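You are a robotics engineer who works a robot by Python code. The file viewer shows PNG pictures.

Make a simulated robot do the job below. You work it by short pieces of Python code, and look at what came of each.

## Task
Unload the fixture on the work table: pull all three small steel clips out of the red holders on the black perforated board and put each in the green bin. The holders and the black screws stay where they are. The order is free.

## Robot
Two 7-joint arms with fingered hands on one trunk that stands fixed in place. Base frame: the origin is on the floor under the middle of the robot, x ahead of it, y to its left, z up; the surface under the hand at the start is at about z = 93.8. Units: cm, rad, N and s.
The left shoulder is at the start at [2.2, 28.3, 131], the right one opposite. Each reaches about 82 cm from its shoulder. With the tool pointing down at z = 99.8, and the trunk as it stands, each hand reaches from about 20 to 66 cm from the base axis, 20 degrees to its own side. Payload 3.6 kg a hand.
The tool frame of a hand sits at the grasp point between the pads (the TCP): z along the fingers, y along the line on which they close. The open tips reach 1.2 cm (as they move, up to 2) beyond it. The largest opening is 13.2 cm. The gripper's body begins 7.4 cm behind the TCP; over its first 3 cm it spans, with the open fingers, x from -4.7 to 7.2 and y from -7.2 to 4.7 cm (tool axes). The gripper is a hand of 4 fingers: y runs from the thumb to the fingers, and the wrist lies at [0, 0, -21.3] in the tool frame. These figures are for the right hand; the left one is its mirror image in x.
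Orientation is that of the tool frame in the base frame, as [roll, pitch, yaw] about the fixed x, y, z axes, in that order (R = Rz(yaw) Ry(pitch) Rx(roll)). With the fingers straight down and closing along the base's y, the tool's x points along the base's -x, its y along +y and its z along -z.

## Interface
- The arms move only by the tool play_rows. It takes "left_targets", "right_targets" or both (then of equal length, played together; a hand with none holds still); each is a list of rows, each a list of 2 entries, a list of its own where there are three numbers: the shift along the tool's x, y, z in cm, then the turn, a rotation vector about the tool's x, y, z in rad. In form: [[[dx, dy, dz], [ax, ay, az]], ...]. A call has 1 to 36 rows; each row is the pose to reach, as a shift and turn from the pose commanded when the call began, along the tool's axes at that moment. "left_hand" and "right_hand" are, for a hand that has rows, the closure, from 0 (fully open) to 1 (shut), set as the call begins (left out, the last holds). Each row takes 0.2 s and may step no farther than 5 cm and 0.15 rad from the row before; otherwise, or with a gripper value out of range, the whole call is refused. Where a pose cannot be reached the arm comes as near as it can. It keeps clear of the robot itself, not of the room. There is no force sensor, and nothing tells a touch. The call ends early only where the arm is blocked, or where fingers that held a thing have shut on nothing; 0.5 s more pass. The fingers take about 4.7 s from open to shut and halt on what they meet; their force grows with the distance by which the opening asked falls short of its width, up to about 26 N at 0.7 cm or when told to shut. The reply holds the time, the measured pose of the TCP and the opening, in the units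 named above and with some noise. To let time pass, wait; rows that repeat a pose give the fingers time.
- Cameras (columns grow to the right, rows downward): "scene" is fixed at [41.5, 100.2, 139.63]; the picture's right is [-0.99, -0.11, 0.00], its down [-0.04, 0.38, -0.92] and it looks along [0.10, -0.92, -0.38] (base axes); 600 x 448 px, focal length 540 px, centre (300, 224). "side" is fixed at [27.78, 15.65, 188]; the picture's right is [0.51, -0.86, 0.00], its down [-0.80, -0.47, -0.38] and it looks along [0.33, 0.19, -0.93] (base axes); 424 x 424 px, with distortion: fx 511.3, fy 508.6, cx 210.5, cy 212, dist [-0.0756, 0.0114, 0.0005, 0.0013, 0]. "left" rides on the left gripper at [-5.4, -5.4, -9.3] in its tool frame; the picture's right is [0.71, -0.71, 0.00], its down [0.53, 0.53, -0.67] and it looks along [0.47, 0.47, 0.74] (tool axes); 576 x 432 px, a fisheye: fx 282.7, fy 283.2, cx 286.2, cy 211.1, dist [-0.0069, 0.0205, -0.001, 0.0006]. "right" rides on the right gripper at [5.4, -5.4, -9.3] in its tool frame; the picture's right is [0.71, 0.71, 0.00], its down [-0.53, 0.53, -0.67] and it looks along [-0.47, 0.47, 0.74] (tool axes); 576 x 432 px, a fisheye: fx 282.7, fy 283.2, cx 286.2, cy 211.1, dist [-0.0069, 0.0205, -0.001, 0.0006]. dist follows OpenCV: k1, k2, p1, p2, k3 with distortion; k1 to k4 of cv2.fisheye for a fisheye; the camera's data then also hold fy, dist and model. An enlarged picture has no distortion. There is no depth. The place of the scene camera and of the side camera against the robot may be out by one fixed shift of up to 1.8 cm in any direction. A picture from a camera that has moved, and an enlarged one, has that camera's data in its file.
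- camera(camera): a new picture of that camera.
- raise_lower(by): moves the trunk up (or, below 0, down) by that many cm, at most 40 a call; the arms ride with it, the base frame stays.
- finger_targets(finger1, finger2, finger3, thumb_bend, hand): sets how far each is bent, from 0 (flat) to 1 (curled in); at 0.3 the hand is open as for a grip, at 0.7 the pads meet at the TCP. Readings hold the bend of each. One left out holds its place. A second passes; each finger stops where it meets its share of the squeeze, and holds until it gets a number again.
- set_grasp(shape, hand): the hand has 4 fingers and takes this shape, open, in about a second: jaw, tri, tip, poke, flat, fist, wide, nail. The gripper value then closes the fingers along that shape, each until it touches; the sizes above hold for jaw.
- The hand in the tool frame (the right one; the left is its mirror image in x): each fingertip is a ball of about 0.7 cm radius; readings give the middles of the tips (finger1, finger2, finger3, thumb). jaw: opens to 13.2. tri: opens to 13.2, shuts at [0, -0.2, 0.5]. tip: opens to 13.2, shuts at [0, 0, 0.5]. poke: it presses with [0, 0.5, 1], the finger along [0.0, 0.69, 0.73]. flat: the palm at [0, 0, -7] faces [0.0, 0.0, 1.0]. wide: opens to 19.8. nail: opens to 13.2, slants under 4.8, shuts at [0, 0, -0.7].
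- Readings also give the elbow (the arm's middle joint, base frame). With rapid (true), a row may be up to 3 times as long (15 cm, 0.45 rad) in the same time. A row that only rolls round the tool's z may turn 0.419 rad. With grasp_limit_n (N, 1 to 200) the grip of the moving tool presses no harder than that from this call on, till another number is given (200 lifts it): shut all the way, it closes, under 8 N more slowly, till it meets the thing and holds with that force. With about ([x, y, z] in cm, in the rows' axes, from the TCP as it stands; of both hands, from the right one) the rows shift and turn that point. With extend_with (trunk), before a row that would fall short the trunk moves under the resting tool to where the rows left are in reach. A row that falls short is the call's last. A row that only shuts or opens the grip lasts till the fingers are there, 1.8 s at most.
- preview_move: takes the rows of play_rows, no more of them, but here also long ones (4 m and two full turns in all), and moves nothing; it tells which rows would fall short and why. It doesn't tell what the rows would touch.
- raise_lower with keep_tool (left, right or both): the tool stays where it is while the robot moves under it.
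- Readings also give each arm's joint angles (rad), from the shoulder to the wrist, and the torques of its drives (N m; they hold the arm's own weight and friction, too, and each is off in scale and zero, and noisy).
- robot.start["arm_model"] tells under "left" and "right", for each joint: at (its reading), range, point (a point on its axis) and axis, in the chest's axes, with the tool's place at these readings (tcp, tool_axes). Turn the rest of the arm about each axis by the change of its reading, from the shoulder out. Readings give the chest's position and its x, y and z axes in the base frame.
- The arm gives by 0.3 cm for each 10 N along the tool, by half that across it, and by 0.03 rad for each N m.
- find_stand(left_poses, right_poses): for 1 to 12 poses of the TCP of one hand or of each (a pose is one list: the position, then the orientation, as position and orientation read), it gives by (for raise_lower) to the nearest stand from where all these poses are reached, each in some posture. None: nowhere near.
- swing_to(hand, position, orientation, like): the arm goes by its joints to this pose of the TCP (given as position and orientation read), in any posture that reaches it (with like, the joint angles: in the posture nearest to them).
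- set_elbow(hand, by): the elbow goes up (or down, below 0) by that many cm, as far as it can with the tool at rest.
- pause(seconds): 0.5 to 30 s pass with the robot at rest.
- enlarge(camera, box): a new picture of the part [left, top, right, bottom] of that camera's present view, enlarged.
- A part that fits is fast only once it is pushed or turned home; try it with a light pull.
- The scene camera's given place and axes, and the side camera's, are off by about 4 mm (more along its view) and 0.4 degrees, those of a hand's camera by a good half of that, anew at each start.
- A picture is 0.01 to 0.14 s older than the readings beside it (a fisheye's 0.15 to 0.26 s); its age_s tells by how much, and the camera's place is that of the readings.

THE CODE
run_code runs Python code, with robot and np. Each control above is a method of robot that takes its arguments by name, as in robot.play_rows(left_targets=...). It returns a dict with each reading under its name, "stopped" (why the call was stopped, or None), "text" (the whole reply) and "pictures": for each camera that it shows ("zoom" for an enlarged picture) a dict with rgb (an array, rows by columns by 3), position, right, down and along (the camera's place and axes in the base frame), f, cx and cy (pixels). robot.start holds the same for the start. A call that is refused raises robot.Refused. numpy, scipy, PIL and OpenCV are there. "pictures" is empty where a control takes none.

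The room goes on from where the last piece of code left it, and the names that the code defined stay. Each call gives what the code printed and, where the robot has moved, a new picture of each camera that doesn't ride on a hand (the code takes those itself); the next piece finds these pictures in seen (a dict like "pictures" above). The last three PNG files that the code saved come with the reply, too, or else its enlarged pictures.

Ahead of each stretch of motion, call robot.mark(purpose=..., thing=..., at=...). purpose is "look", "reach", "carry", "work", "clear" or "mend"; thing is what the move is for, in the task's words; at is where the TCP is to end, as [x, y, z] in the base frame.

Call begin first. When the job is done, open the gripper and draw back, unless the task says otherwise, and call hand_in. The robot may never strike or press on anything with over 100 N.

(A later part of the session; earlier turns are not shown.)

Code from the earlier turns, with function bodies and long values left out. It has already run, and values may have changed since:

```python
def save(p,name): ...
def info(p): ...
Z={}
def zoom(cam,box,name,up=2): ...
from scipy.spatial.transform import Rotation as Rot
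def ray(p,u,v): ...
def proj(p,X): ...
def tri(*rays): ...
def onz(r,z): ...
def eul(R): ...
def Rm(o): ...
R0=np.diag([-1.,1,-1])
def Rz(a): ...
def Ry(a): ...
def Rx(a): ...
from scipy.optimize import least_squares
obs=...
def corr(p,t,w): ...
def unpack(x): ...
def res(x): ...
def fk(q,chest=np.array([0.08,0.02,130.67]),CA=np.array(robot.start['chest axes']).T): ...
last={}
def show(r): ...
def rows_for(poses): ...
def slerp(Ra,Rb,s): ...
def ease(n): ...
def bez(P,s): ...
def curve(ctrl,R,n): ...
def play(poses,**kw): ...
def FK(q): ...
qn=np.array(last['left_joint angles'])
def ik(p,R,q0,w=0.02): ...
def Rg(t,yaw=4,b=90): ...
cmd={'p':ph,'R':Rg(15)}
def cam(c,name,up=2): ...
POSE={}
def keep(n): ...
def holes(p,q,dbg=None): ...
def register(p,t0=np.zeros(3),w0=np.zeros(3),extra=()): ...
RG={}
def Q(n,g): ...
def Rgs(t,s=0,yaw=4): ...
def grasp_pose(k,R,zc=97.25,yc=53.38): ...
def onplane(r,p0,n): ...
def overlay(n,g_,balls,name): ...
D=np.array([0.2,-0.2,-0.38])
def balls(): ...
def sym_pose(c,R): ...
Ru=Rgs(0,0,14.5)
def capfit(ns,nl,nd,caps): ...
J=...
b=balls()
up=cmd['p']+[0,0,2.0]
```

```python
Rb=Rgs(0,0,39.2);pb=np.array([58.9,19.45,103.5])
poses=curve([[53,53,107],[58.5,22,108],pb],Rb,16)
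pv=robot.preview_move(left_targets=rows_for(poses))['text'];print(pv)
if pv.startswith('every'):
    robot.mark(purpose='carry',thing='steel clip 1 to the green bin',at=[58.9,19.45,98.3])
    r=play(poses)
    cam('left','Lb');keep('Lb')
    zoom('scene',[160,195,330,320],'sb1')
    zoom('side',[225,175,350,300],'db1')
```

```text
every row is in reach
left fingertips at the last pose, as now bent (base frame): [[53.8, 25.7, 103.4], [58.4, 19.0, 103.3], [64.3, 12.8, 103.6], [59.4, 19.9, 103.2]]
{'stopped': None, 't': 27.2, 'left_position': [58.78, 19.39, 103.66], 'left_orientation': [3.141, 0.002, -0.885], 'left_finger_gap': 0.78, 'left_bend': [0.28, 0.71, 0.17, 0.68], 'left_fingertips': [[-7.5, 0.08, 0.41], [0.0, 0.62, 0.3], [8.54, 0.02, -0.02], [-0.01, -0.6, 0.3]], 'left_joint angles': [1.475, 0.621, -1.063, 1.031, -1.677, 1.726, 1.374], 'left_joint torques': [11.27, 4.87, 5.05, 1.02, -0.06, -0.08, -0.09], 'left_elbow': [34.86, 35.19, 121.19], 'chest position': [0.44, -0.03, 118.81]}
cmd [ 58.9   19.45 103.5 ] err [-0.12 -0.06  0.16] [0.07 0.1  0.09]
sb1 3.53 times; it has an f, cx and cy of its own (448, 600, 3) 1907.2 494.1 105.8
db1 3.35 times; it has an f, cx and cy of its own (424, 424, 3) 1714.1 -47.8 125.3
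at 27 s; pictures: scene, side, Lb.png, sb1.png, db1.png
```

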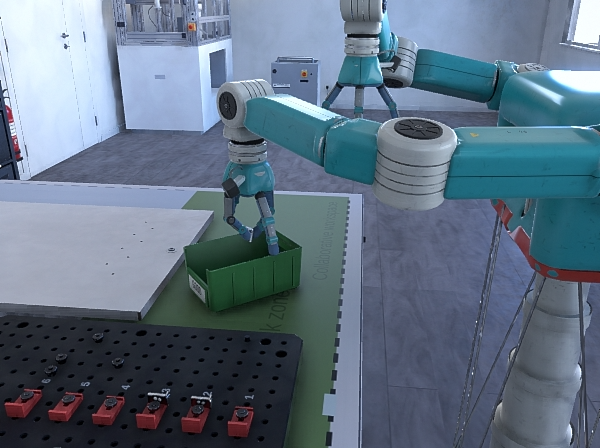

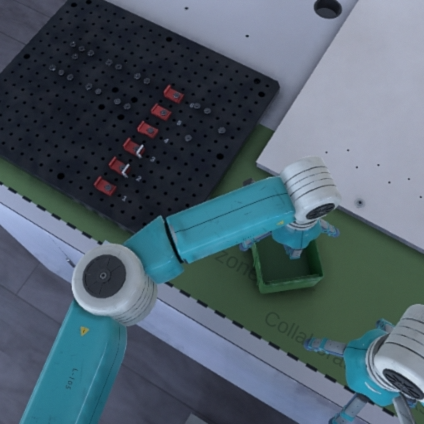

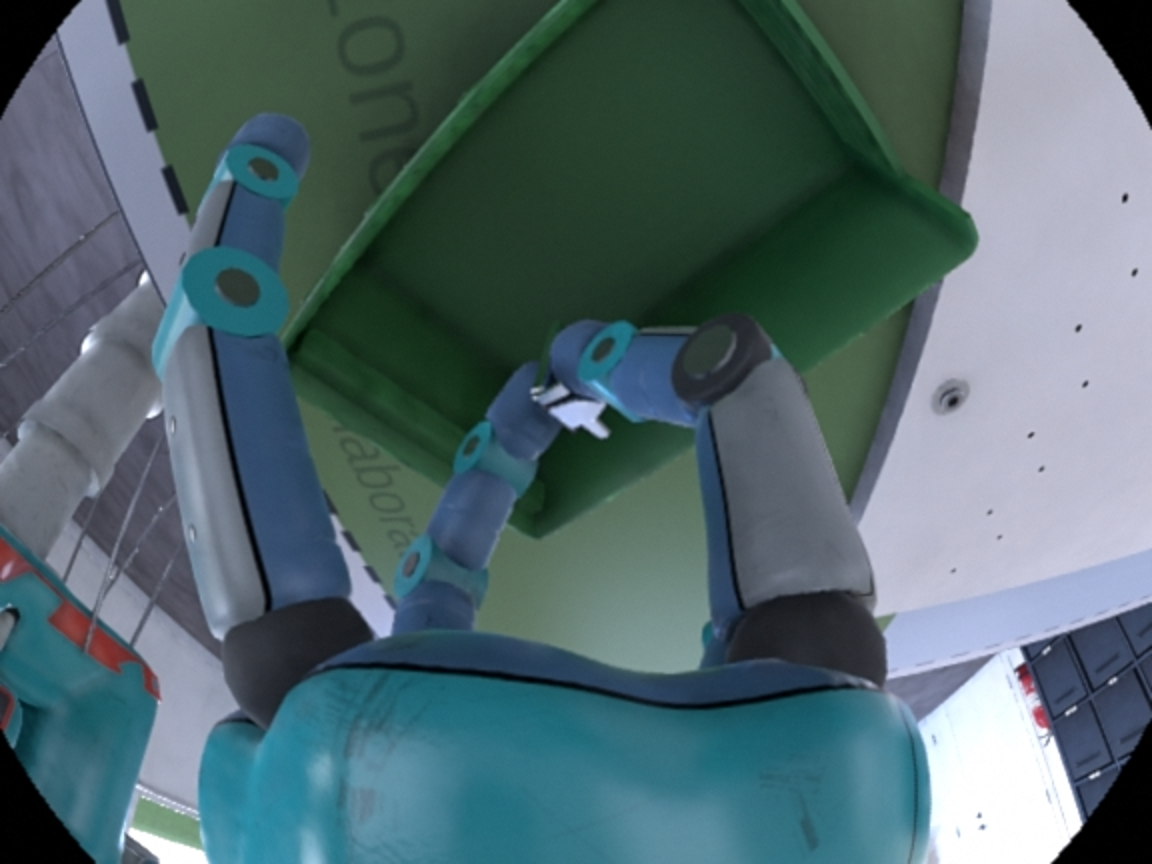

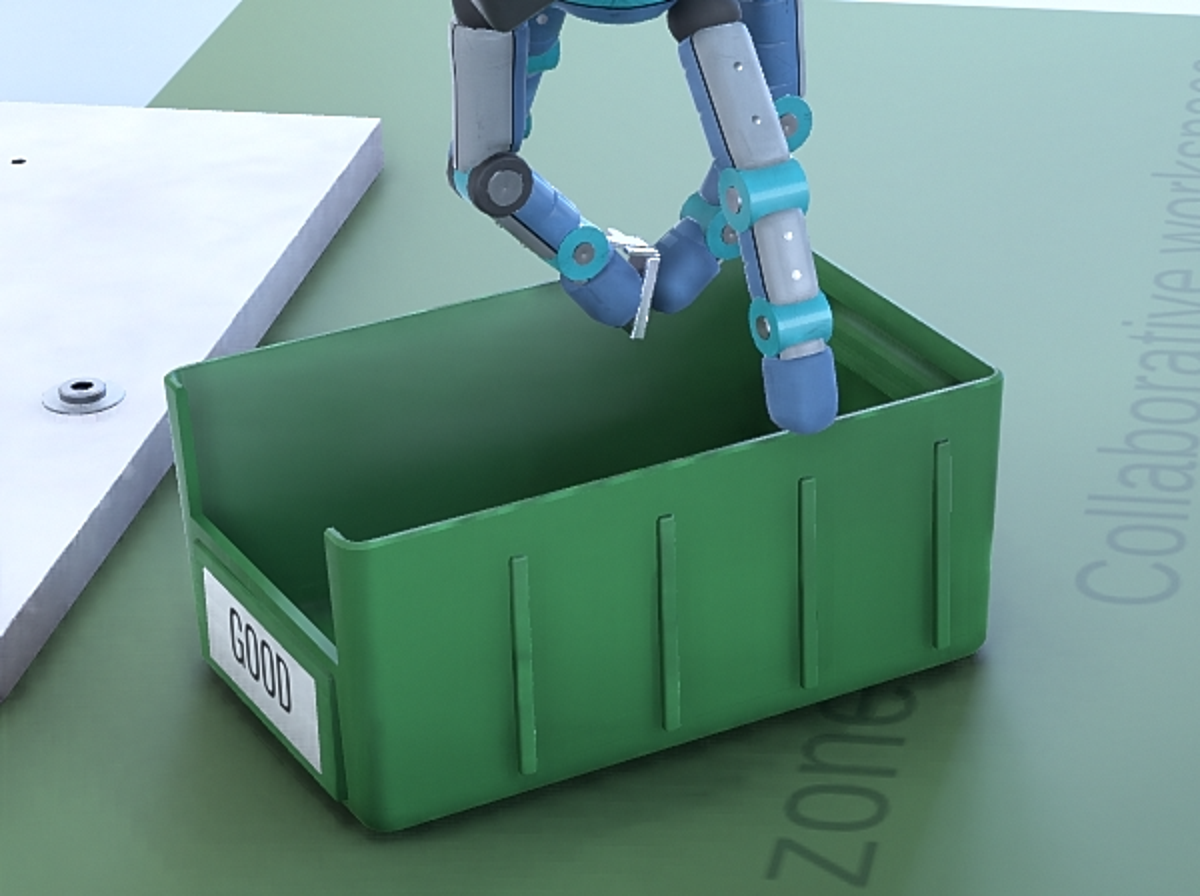

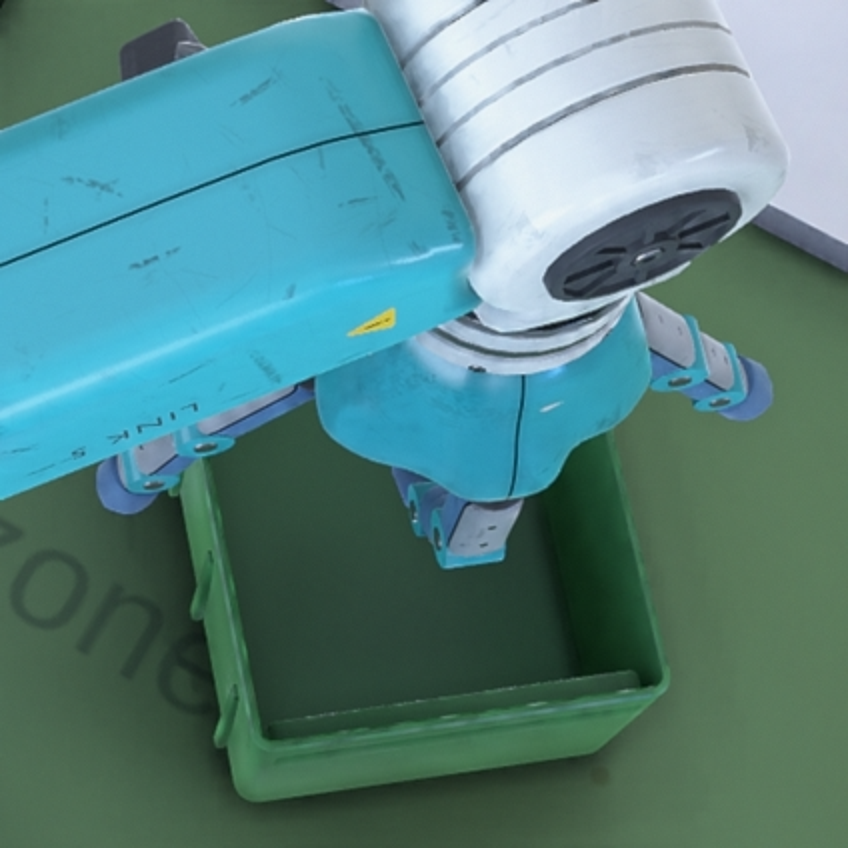

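```python
Pb=POSE['Lb']
W=[]
for uv in[(560,5),(440,125),(350,240),(285,335),(975,255),(850,343),(650,472),(540,538)]:
    X=onz(ray(Z['Lb'],uv[0]/2,uv[1]/2),101.2);W.append(Pb['R'].T@(X-Pb['p']));print(W[-1])
for nm,s,d in[('f1',(802,395),(125,485))]:
    print(nm,tri(ray(Q('sb1','s0'),s[0]/2,s[1]/2),ray(Q('db1','d2'),d[0]/2,d[1]/2)),balls()[0])
for k in('b1','b2','b3','b4'):
    o=obs[k];print(k,tri(ray(Q('sb','s0'),o['sb'][0]/2,o['sb'][1]/2),ray(Q('d0','d2'),o['d0'][0]/2,o['d0'][1]/2))[0])
```

```text
[-5.54 -5.37  2.47]
[-5.6  -1.93  2.47]
[-5.55  1.57  2.47]
[-5.53  5.15  2.47]
[ 5.41 -9.72  2.44]
[ 5.36 -5.38  2.45]
[5.22 1.68 2.45]
[5.13 6.52 2.45]
f1 (array([ 54.17,  25.27, 103.04]), [0.048078655147746334, 0.048078655147717426]) [ 54.17  24.94 102.89]
b1 [ 57.16  10.94 100.88]
b2 [ 50.52  19.21 101.01]
b3 [ 69.92  21.22 100.96]
b4 [ 63.33  29.43 100.98]
at 27 s; pictures: none, as the robot has not moved
```

```python
pbin=np.array([58.55,19.75,98.1])
robot.mark(purpose='carry',thing='steel clip 1 to the green bin',at=pbin.tolist())
r=play(curve([[58.55,19.75,101],pbin],Rb,6))
robot.mark(purpose='clear',thing='steel clip 1 in the green bin',at=[58.55,19.75,105])
r=play([(cmd['p'],cmd['R'])],left_hand=0.76)
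cam('left','Lb2')
zoom('scene',[160,195,330,320],'sb2')
```

```text
{'stopped': None, 't': 28.8, 'left_position': [58.55, 19.72, 98.13], 'left_orientation': [-3.14, 0.0, -0.885], 'left_finger_gap': 0.64, 'left_bend': [0.28, 0.71, 0.17, 0.69], 'left_fingertips': [[-7.5, 0.08, 0.41], [0.0, 0.62, 0.3], [8.54, 0.02, -0.02], [-0.01, -0.6, 0.3]], 'left_joint angles': [1.384, 0.62, -1.093, 1.072, -1.714, 1.639, 1.386], 'left_joint torques': [10.37, 4.91, 4.89, 1.03, -0.13, -0.02, -0.09], 'left_elbow': [34.49, 36.13, 118.01], 'chest position': [0.45, -0.05, 118.81]}
cmd [58.55 19.75 98.1 ] err [ 0.   -0.03  0.03] [ 0.06 -0.07  0.09]
{'stopped': None, 't': 30.3, 'left_position': [58.54, 19.85, 98.07], 'left_orientation': [-3.14, 0.002, -0.885], 'left_finger_gap': 3.22, 'left_bend': [0.05, 0.61, 0.08, 0.6], 'left_fingertips': [[-9.52, 0.06, -0.92], [0.01, 2.19, 0.56], [9.41, -0.04, -0.85], [0.0, -2.23, 0.45]], 'left_joint angles': [1.384, 0.62, -1.093, 1.072, -1.714, 1.639, 1.386], 'left_joint torques': [11.16, 4.01, 5.13, 0.93, -0.06, -0.05, -0.04], 'left_elbow': [34.49, 36.13, 118.01], 'chest position': [0.44, -0.04, 118.81]}
cmd [58.55 19.75 98.1 ] err [-0.01  0.1  -0.03] [0.15 0.   0.09]
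sb2 3.53 times; it has an f, cx and cy of its own (448, 600, 3) 1907.2 494.1 105.8
at 30 s; pictures: scene, side, Lb2.png, sb2.png
```

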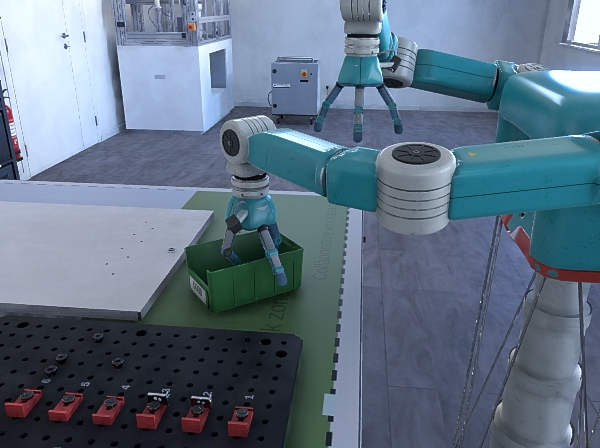

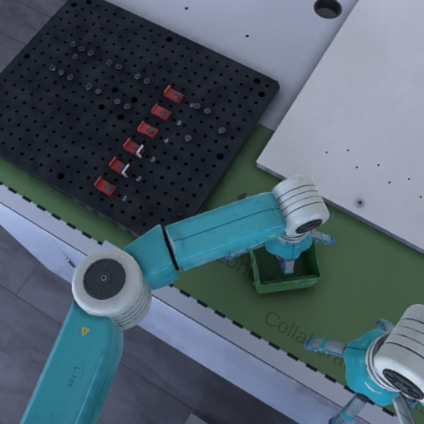

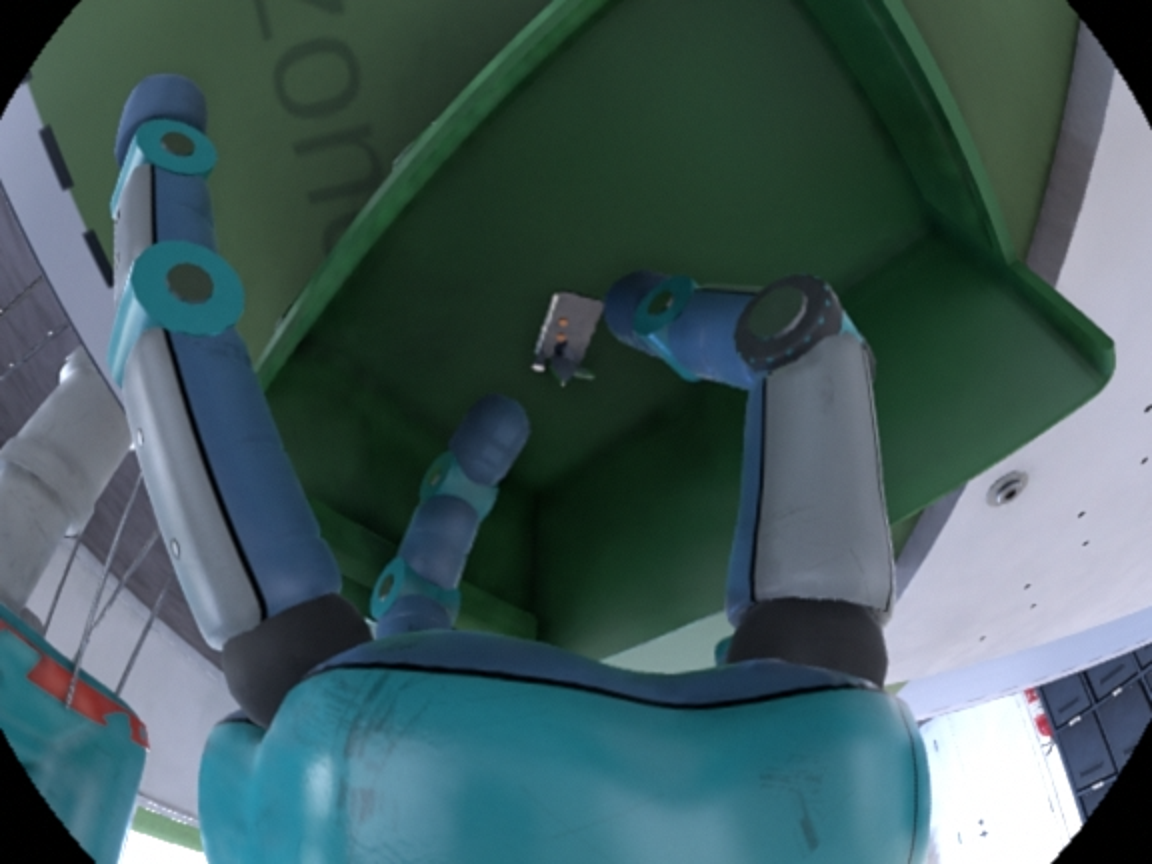

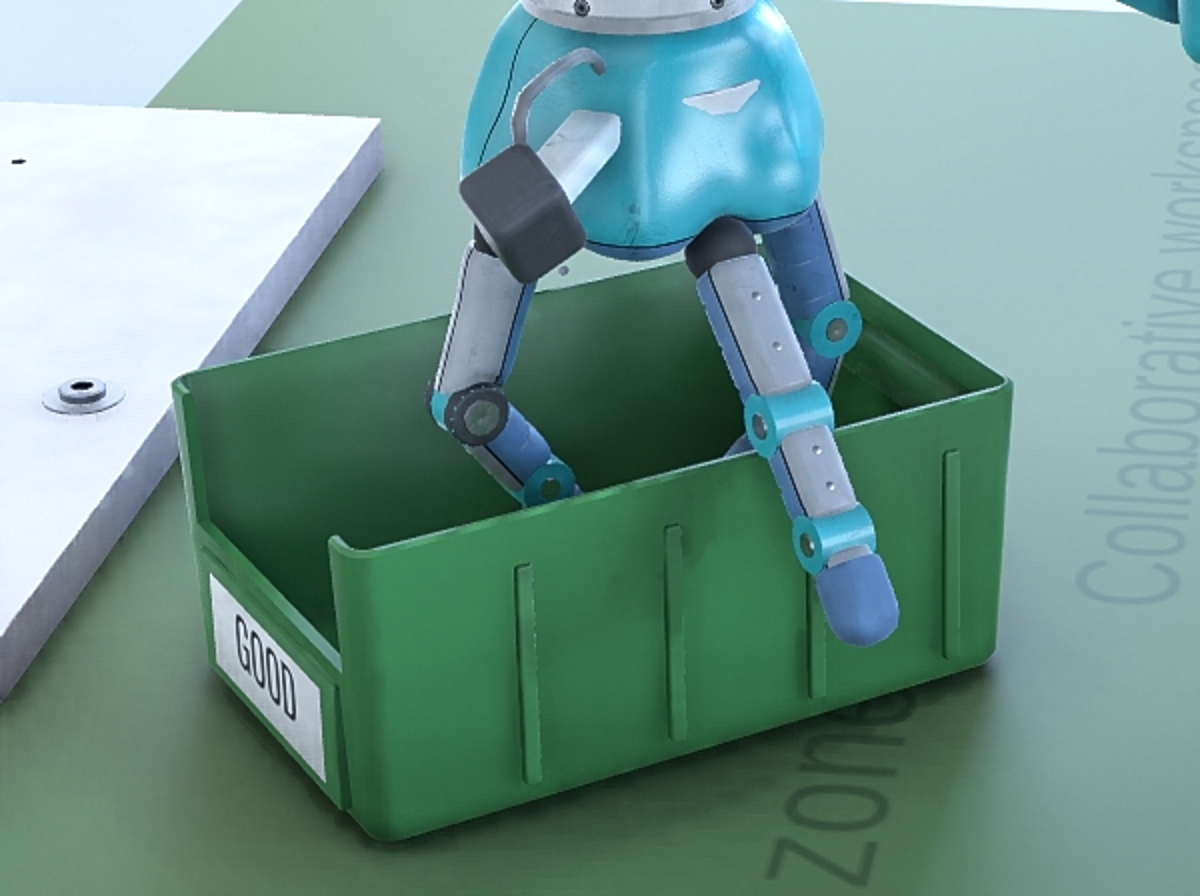

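```python
def R4(t,s,yaw=0): return Rz(yaw)@Ry(-t)@Rx(s)@Rz(180)@R0
R2=R4(2,14);g2=sym_pose([58.07,53.57,97.3],R2);print(R2,g2)
sh=FK(qn)[2][1]
for t in(9,10,10.5,11,12):
    R3=R4(t,14);g3=sym_pose([63.07,53.57,97.3],R3)
    print(t,g3,np.linalg.norm(g3-21.3*R3[:,2]-sh),robot.preview_move(left_targets=rows_for([(cmd['p']+[0,0,7],cmd['R']),(g3+[-1,0,5],R3),(g3,R3),(g3+[0,0,2],R3)]))['text'].split('\n')[0])
def sstep(x): x=np.clip(x,0,1);return x*x*(3-2*x)
def curve2(ctrl,R,n,a=0,b=1): return [(bez([cmd['p']]+ctrl,s),slerp(cmd['R'],R,sstep((s-a)/(b-a)))) for s in 0.5*ease(n)+0.5*np.arange(1,n+1)/n]
p0=cmd['p'];h2=g2+[0,-0.5,5]
poses=curve2([p0+[0,0,8],p0+[0,0,11],h2+[-.5,-8,4],h2+[0,0,1],h2],R2,18,0.15,1)
for p,R in poses: print(p,np.degrees(Rot.from_matrix(cmd['R'].T@R).magnitude()).round(1))
print(robot.preview_move(left_targets=rows_for(poses+[(g2,R2)]))['text'])
```

```text
[[ 1.    0.01  0.03]
 [-0.   -0.97  0.24]
 [ 0.03 -0.24 -0.97]] [57.85 53.65 98.16]
9 [62.79 53.65 98.16] 60.54225451622499 every row is in reach
10 [62.79 53.65 98.16] 60.19972074175523 every row is in reach
10.5 [62.78 53.65 98.16] 60.02897871692331 every row is in reach
11 [62.78 53.65 98.16] 59.85860802717049 every row is in reach
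12 [62.77 53.65 98.15] 59.51904560232751 every row is in reach
[58.55 19.76 99.34] 0.0
[ 58.55  19.84 100.74] 0.0
[ 58.53  20.12 102.2 ] 0.0
[ 58.5   20.8  103.57] 0.1
[ 58.45  22.05 104.77] 1.4
[ 58.38  24.   105.72] 4.2
[ 58.28  26.71 106.36] 8.3
[ 58.16  30.09 106.69] 13.5
[ 58.05  33.95 106.73] 19.5
[ 57.94  37.99 106.51] 25.9
[ 57.86  41.91 106.1 ] 32.2
[ 57.81  45.42 105.58] 38.1
[ 57.79  48.3  105.02] 43.1
[ 57.8   50.45 104.48] 47.1
[ 57.81  51.88 104.  ] 50.0
[ 57.83  52.7  103.62] 51.7
[ 57.85  53.06 103.35] 52.6
[ 57.85  53.15 103.16] 52.8
every row is in reach
left fingertips at the last pose, as now bent (base frame): [[48.2, 53.4, 98.7], [57.9, 51.6, 97.1], [67.2, 53.5, 99.3], [57.9, 55.9, 98.2]]
at 30 s; pictures: scene, side
```

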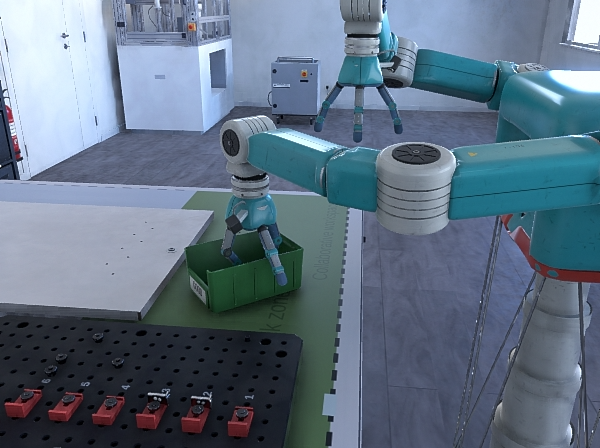

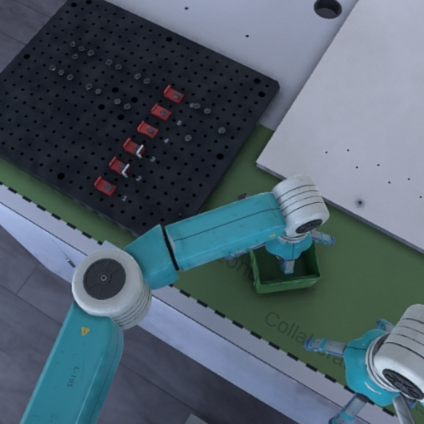

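```python
robot.mark(purpose='reach',thing='steel clip in holder 2',at=g2.tolist())
r=play(poses,grasp_limit_n=10)
r=robot.finger_targets(hand='left',finger1=0.61,finger3=0.61,finger2=0.655,thumb_bend=0.615);show(r)
r=play(curve([g2+[0,0,3.5],g2+[0,0,2.3]],R2,8));print(balls())
zoom('left',[190,80,390,280],'m1');keep('m1')
zoom('scene',[150,350,250,430],'t1')
zoom('side',[95,135,165,205],'e1')
```

```text
{'stopped': None, 't': 34.2, 'left_position': [57.92, 53.34, 103.09], 'left_orientation': [-2.898, -0.038, -0.002], 'left_finger_gap': 3.19, 'left_bend': [0.05, 0.6, 0.06, 0.6], 'left_fingertips': [[-9.52, 0.06, -0.92], [0.01, 2.19, 0.56], [9.6, -0.05, -0.89], [-0.11, -2.29, 0.45]], 'left_joint angles': [1.335, 1.073, -1.108, 0.902, -1.838, 1.635, 1.658], 'left_joint torques': [9.53, 5.49, 4.74, 0.49, -0.26, -0.12, -0.07], 'left_elbow': [27.97, 47.97, 121.69], 'chest position': [0.44, -0.02, 118.81]}
cmd [ 57.85  53.15 103.16] err [ 0.07  0.19 -0.07] [-0.04 -0.18 -0.12]
{'stopped': None, 't': 35.5, 'left_position': [57.91, 53.32, 103.11], 'left_orientation': [-2.898, -0.038, -0.002], 'left_finger_gap': 6.26, 'left_bend': [0.27, 0.65, 0.26, 0.6], 'left_fingertips': [[-7.55, -0.03, 0.6], [0.0, 1.44, 0.54], [7.71, 0.02, 0.44], [-0.01, -2.18, 0.47]], 'left_joint angles': [1.335, 1.073, -1.108, 0.902, -1.838, 1.637, 1.66], 'left_joint torques': [9.69, 5.77, 4.69, 0.58, -0.26, -0.08, -0.07], 'left_elbow': [27.97, 47.97, 121.69], 'chest position': [0.44, -0.03, 118.81]}
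{'stopped': None, 't': 37.6, 'left_position': [57.77, 53.48, 100.45], 'left_orientation': [-2.898, -0.038, -0.002], 'left_finger_gap': 3.66, 'left_bend': [0.44, 0.65, 0.53, 0.6], 'left_fingertips': [[-4.52, 0.04, 1.22], [0.0, 1.44, 0.54], [3.33, 0.01, 1.17], [-0.01, -2.18, 0.47]], 'left_joint angles': [1.29, 1.065, -1.114, 0.902, -1.841, 1.588, 1.665], 'left_joint torques': [10.03, 6.08, 4.63, 0.44, -0.26, -0.1, -0.07], 'left_elbow': [28.42, 48.37, 120.38], 'chest position': [0.45, -0.03, 118.81]}
cmd [ 57.85  53.65 100.46] err [-0.08 -0.17 -0.01] [-0.04 -0.18 -0.12]
[[ 53.5   53.54  98.71]
 [ 58.    52.01  99.2 ]
 [ 61.34  53.55  99.06]
 [ 57.96  55.51 100.14]]
m1 2.55 times; it has an f, cx and cy of its own (576, 576, 3) 719.9 275.8 383.3
t1 5.60 times; it has an f, cx and cy of its own (448, 600, 3) 3026.0 860.0 -705.6
e1 5.98 times; it has an f, cx and cy of its own (424, 424, 3) 3057.9 695.7 466.0
at 38 s; pictures: scene, side, m1.png, t1.png, e1.png
```

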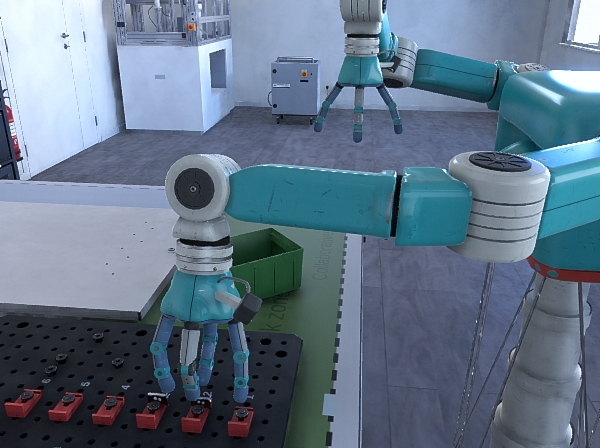

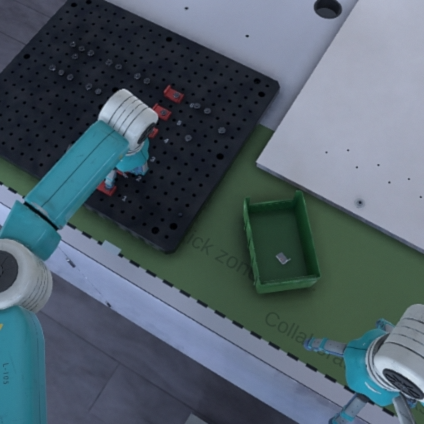

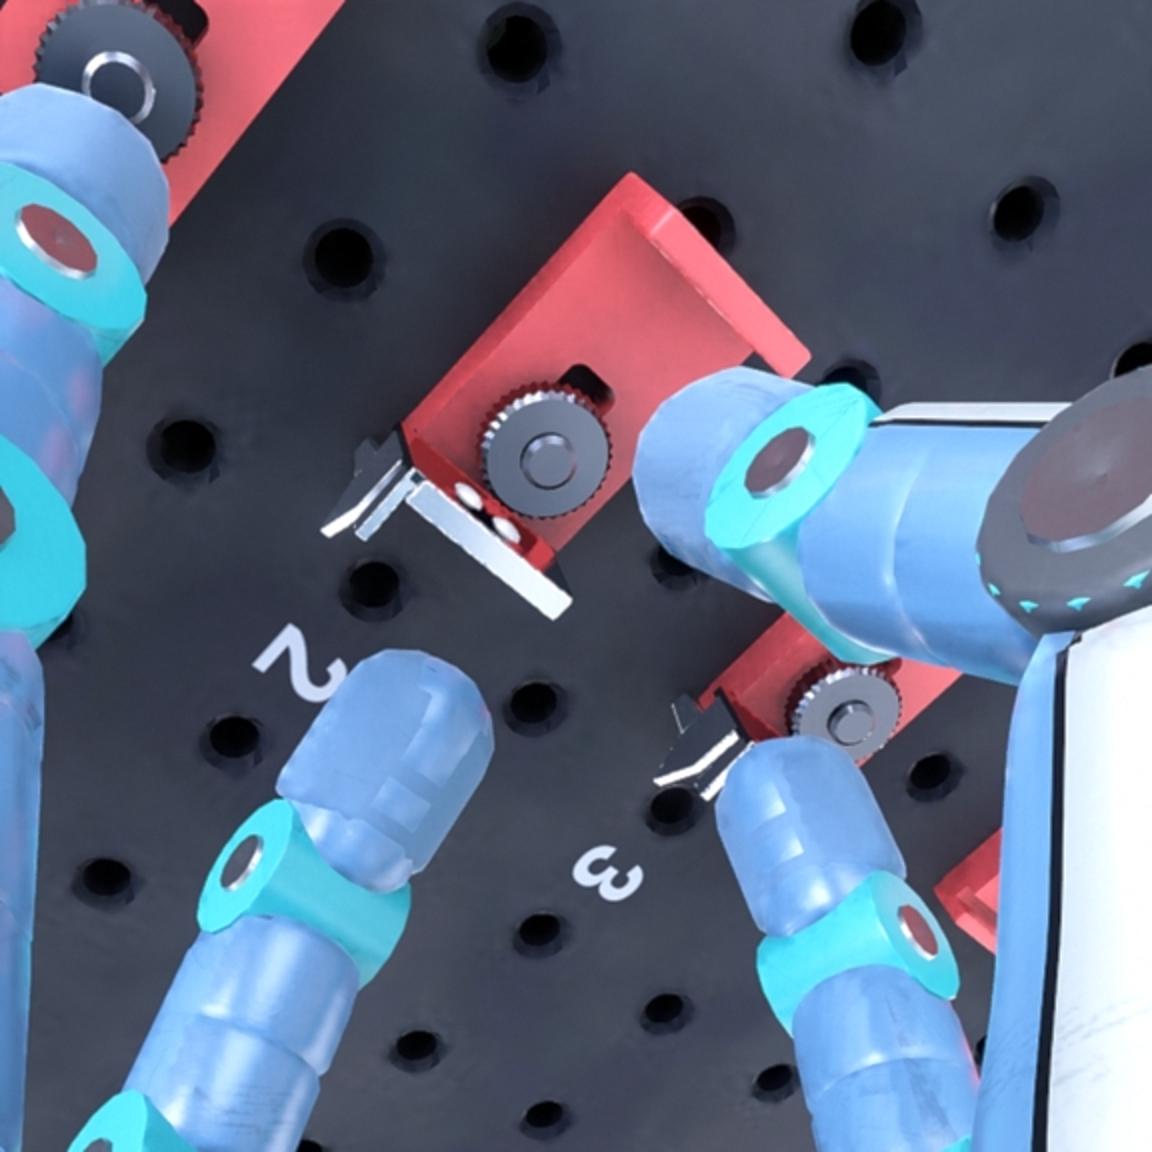

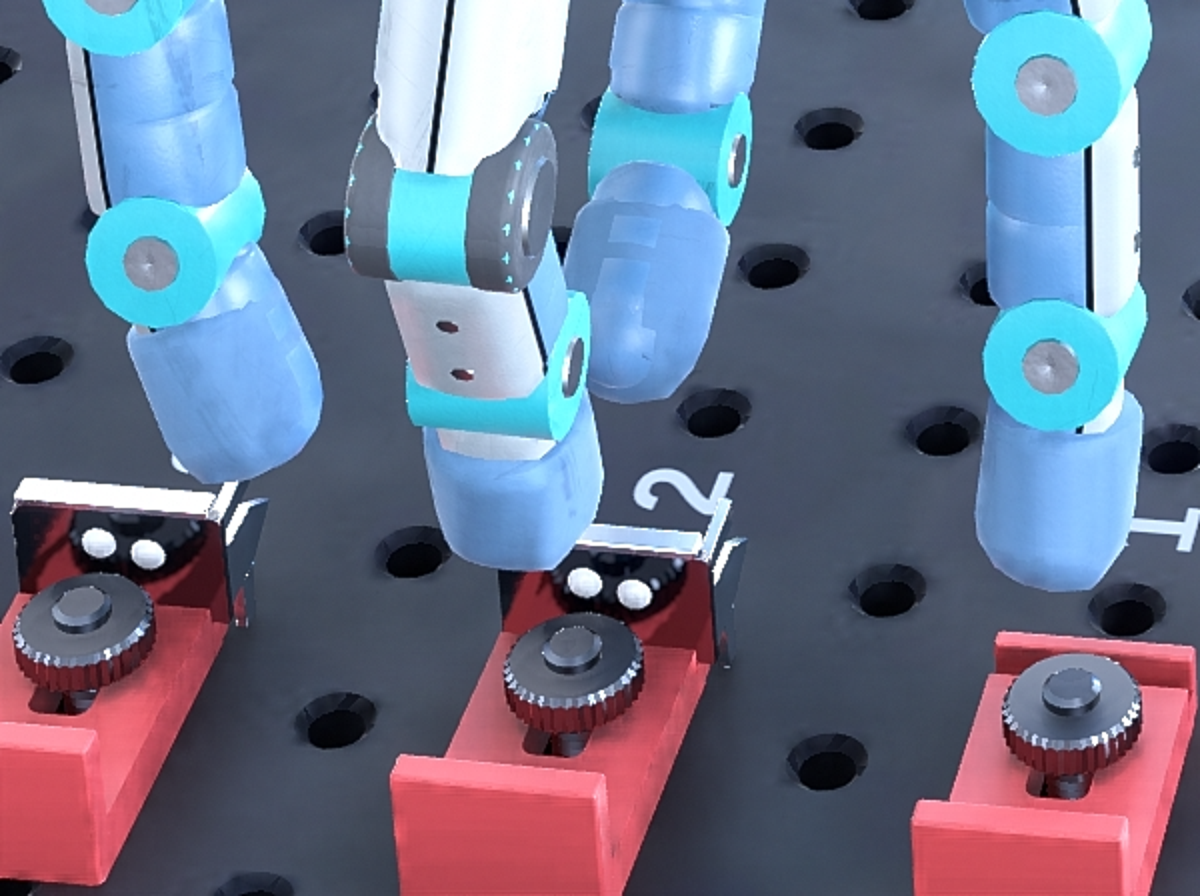

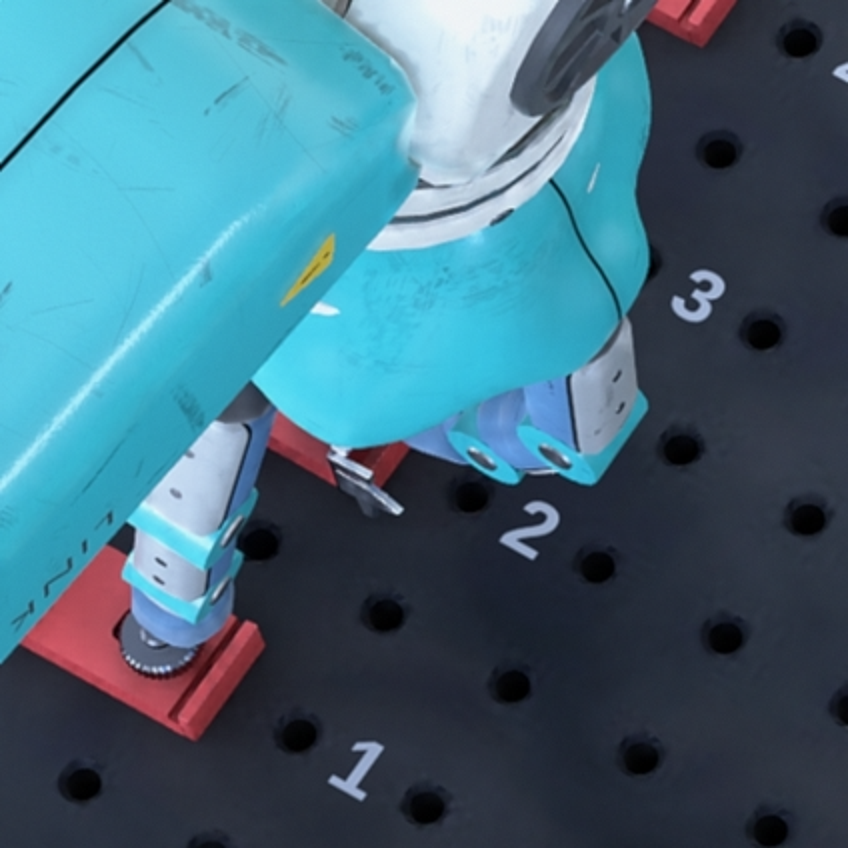

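```python
r=play(curve([cmd['p']+[0,0,-0.4]],R2,4),grasp_limit_n=200);print(balls())
zoom('left',[190,80,390,280],'m1');keep('m1')
zoom('scene',[150,350,250,430],'t1')
zoom('side',[95,135,165,205],'e1')
```

```text
{'stopped': None, 't': 38.9, 'left_position': [57.93, 53.62, 99.81], 'left_orientation': [-2.898, -0.038, -0.002], 'left_finger_gap': 1.9, 'left_bend': [0.57, 0.65, 0.61, 0.6], 'left_fingertips': [[-2.58, 0.0, 0.79], [0.0, 1.44, 0.54], [2.18, 0.0, 0.56], [-0.01, -2.18, 0.47]], 'left_joint angles': [1.281, 1.063, -1.114, 0.901, -1.841, 1.578, 1.665], 'left_joint torques': [9.75, 5.91, 4.41, 0.46, -0.24, -0.09, -0.07], 'left_elbow': [27.8, 48.21, 119.87], 'chest position': [0.44, -0.03, 118.81]}
cmd [ 57.85  53.65 100.06] err [ 0.08 -0.03 -0.25] [-0.04 -0.18 -0.12]
[[55.58 53.62 98.57]
 [58.16 52.15 98.56]
 [60.33 53.55 98.97]
 [58.12 55.65 99.5 ]]
m1 2.55 times; it has an f, cx and cy of its own (576, 576, 3) 719.9 275.8 383.3
t1 5.60 times; it has an f, cx and cy of its own (448, 600, 3) 3026.0 860.0 -705.6
e1 5.98 times; it has an f, cx and cy of its own (424, 424, 3) 3057.9 695.7 466.0
at 39 s; pictures: scene, side, m1.png, t1.png, e1.png
```

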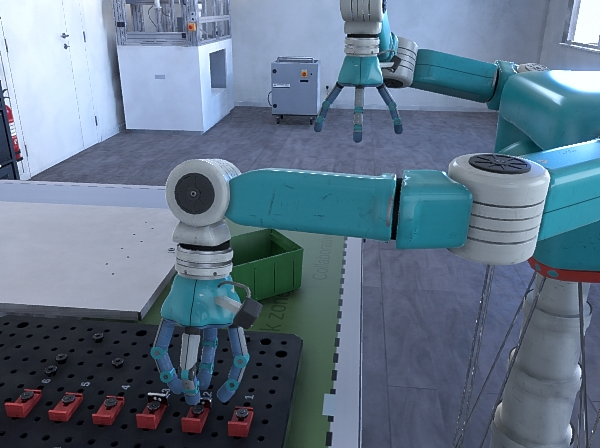

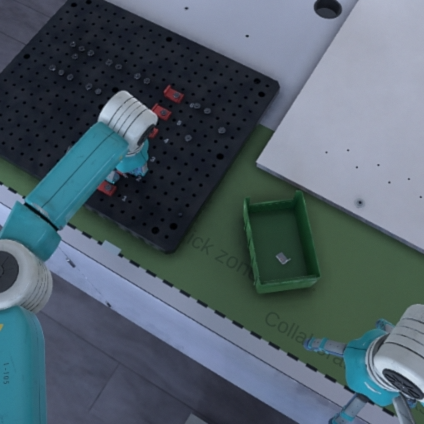

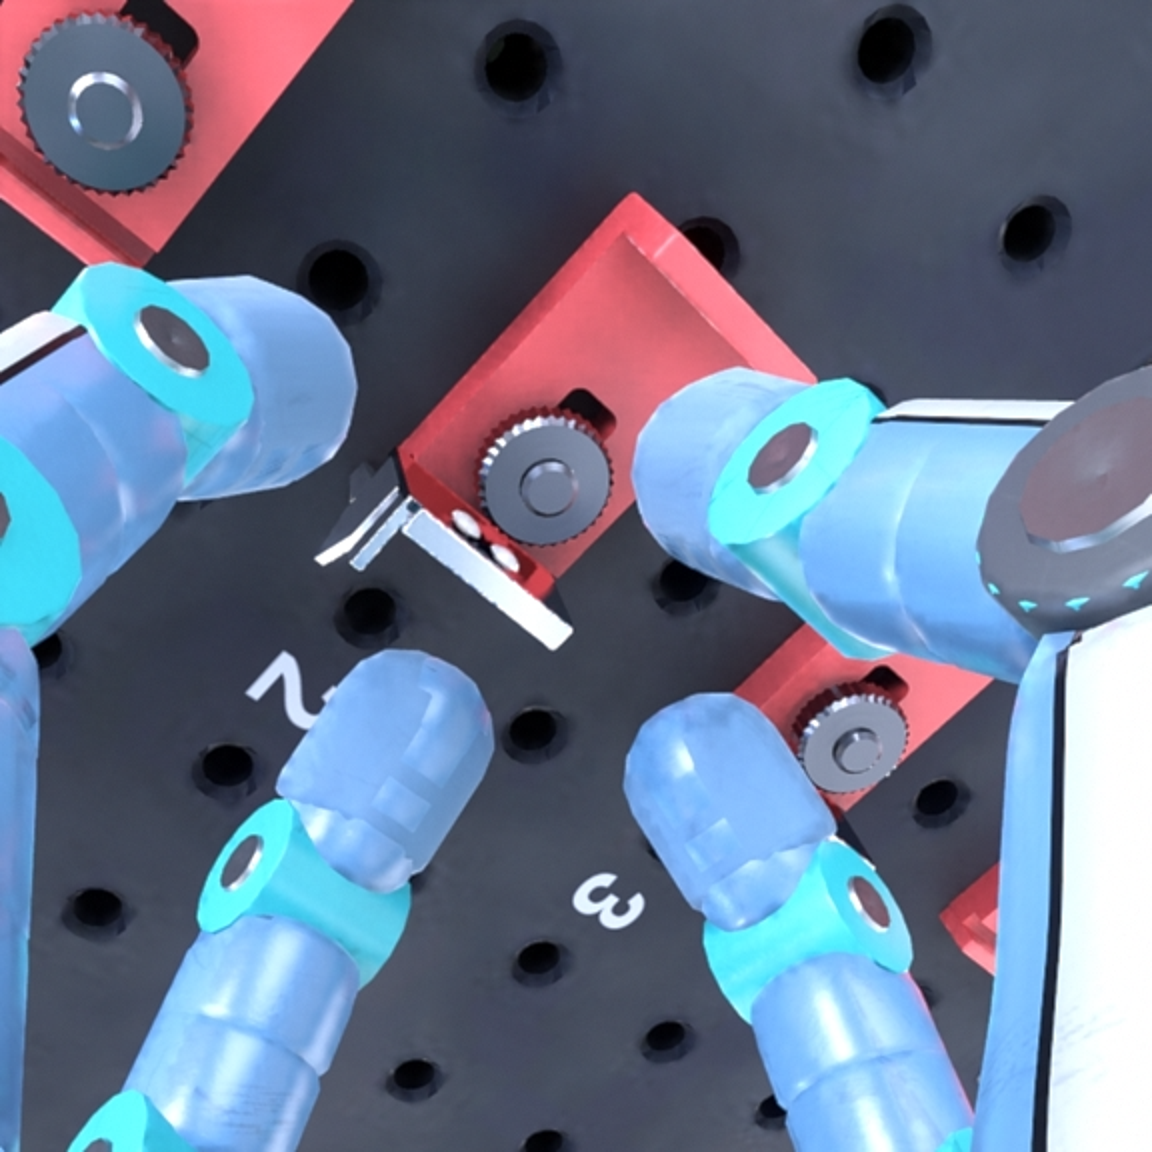

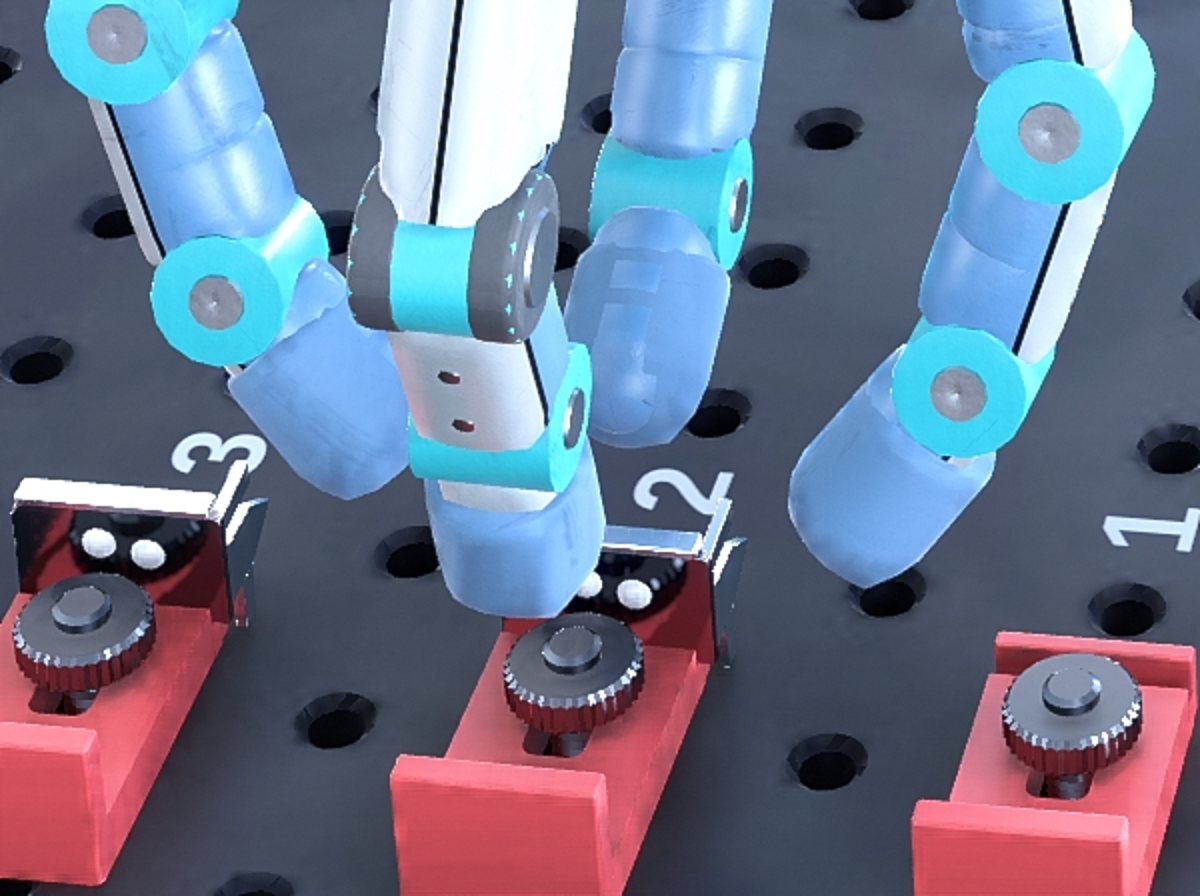

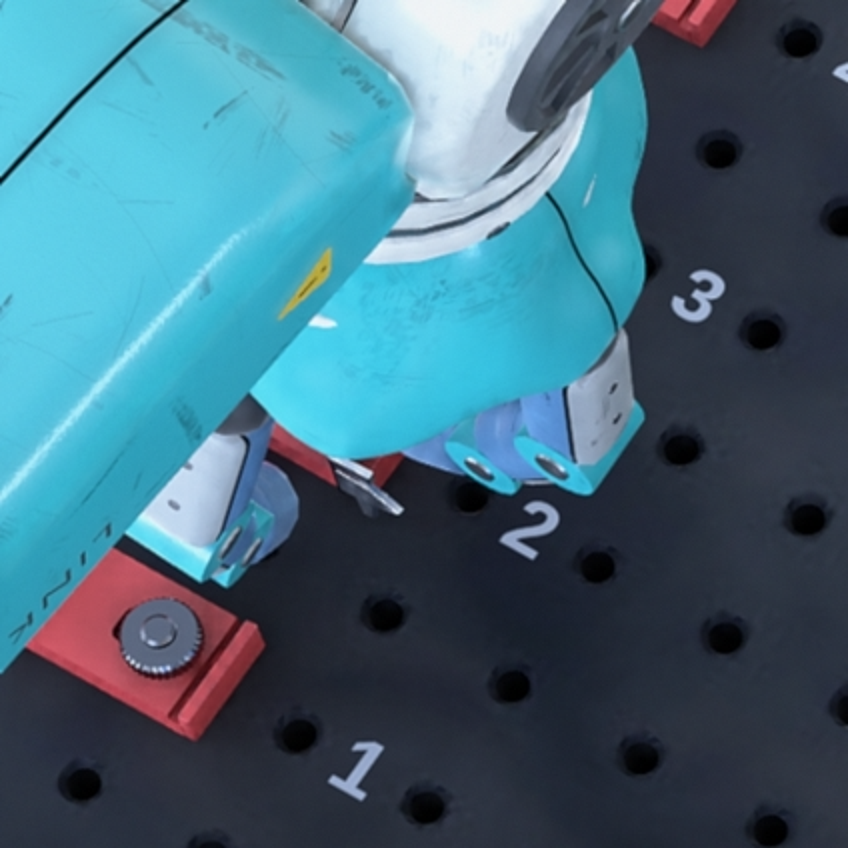

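```python
def E(l): return [(np.array(X,float),np.array(u)/2) for X,u in l]
RG['m1']=register(Z['m1'],np.array([.3,-.2,-.2]),np.zeros(3),E([([53.15,54.43,97.21],(105,110)),([58.15,54.43,97.21],(548,488)),([63.15,54.43,97.21],(858,753)),([59.11,53.64,97.75],(573,630))]))
Rt=POSE['m1']['R'];pt=POSE['m1']['p']
def T(*l): return tri(*[ray(Q(n,{'t':'s0','e':'d2'}.get(n[0],n)),u/2,v/2) for n,u,v in l])
for k,l in{'f33':[('t1',216,301),('m1',869,905)],'th3':[('t1',573,418),('m1',783,457)],'f23':[('t1',739,205),('m1',243,863),('e1',478,468)],'f13':[('t1',956,393),('m1',172,340)]}.items():
    P,e=T(*l);print(k,P,np.array(e),Rt.T@(P-pt-D))
for nm,uv in[('+y far',(573,630)),('-y far',(556,650)),('+y near',(424,509)),('outer corner',(410,498)),('tab',(351,562))]: print(nm,onz(ray(Q('m1','m1'),uv[0]/2,uv[1]/2),97.75))
print('lip top',T(('t1',1192,648),('e1',197,727)),T(('t1',1002,633),('e1',261,627)),T(('t1',998,644),('e1',247,620)))
overlay('t1','s0',balls(),'o1.png');overlay('m1','m1',balls(),'o2.png')
print(FK(np.array(last['left_joint angles']))[0])
```

```text
6 holes 0.12 [ 0.21 -0.03 -0.2 ] [-0.31  0.29 -0.23]
f33 [ 61.6   54.06 100.73] [0.02 0.02] [ 3.52 -0.91 -0.98]
th3 [ 57.31  56.32 101.54] [0.02 0.02] [-0.74 -3.33 -1.38]
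f23 [57.37 50.63 99.67] [0.03 0.04 0.01] [-0.74  2.64 -0.94]
f13 [ 54.19  54.1  100.33] [0.06 0.06] [-3.9  -0.9  -0.85]
+y far [59.13 53.61 97.75]
-y far [59.15 53.35 97.75]
+y near [57.15 53.63 97.75]
outer corner [56.98 53.63 97.75]
tab [56.97 52.81 97.75]
lip top (array([52.24, 53.14, 96.62]), [0.003127312754455566, 0.003127312754466877]) (array([54.17, 53.23, 96.7 ]), [0.026707142207984553, 0.026707142208001057]) (array([54.15, 53.47, 96.77]), [0.018275183325727182, 0.018275183325738832])
[ 57.71  53.6  100.08]
at 39 s; pictures: o1.png, o2.png
```

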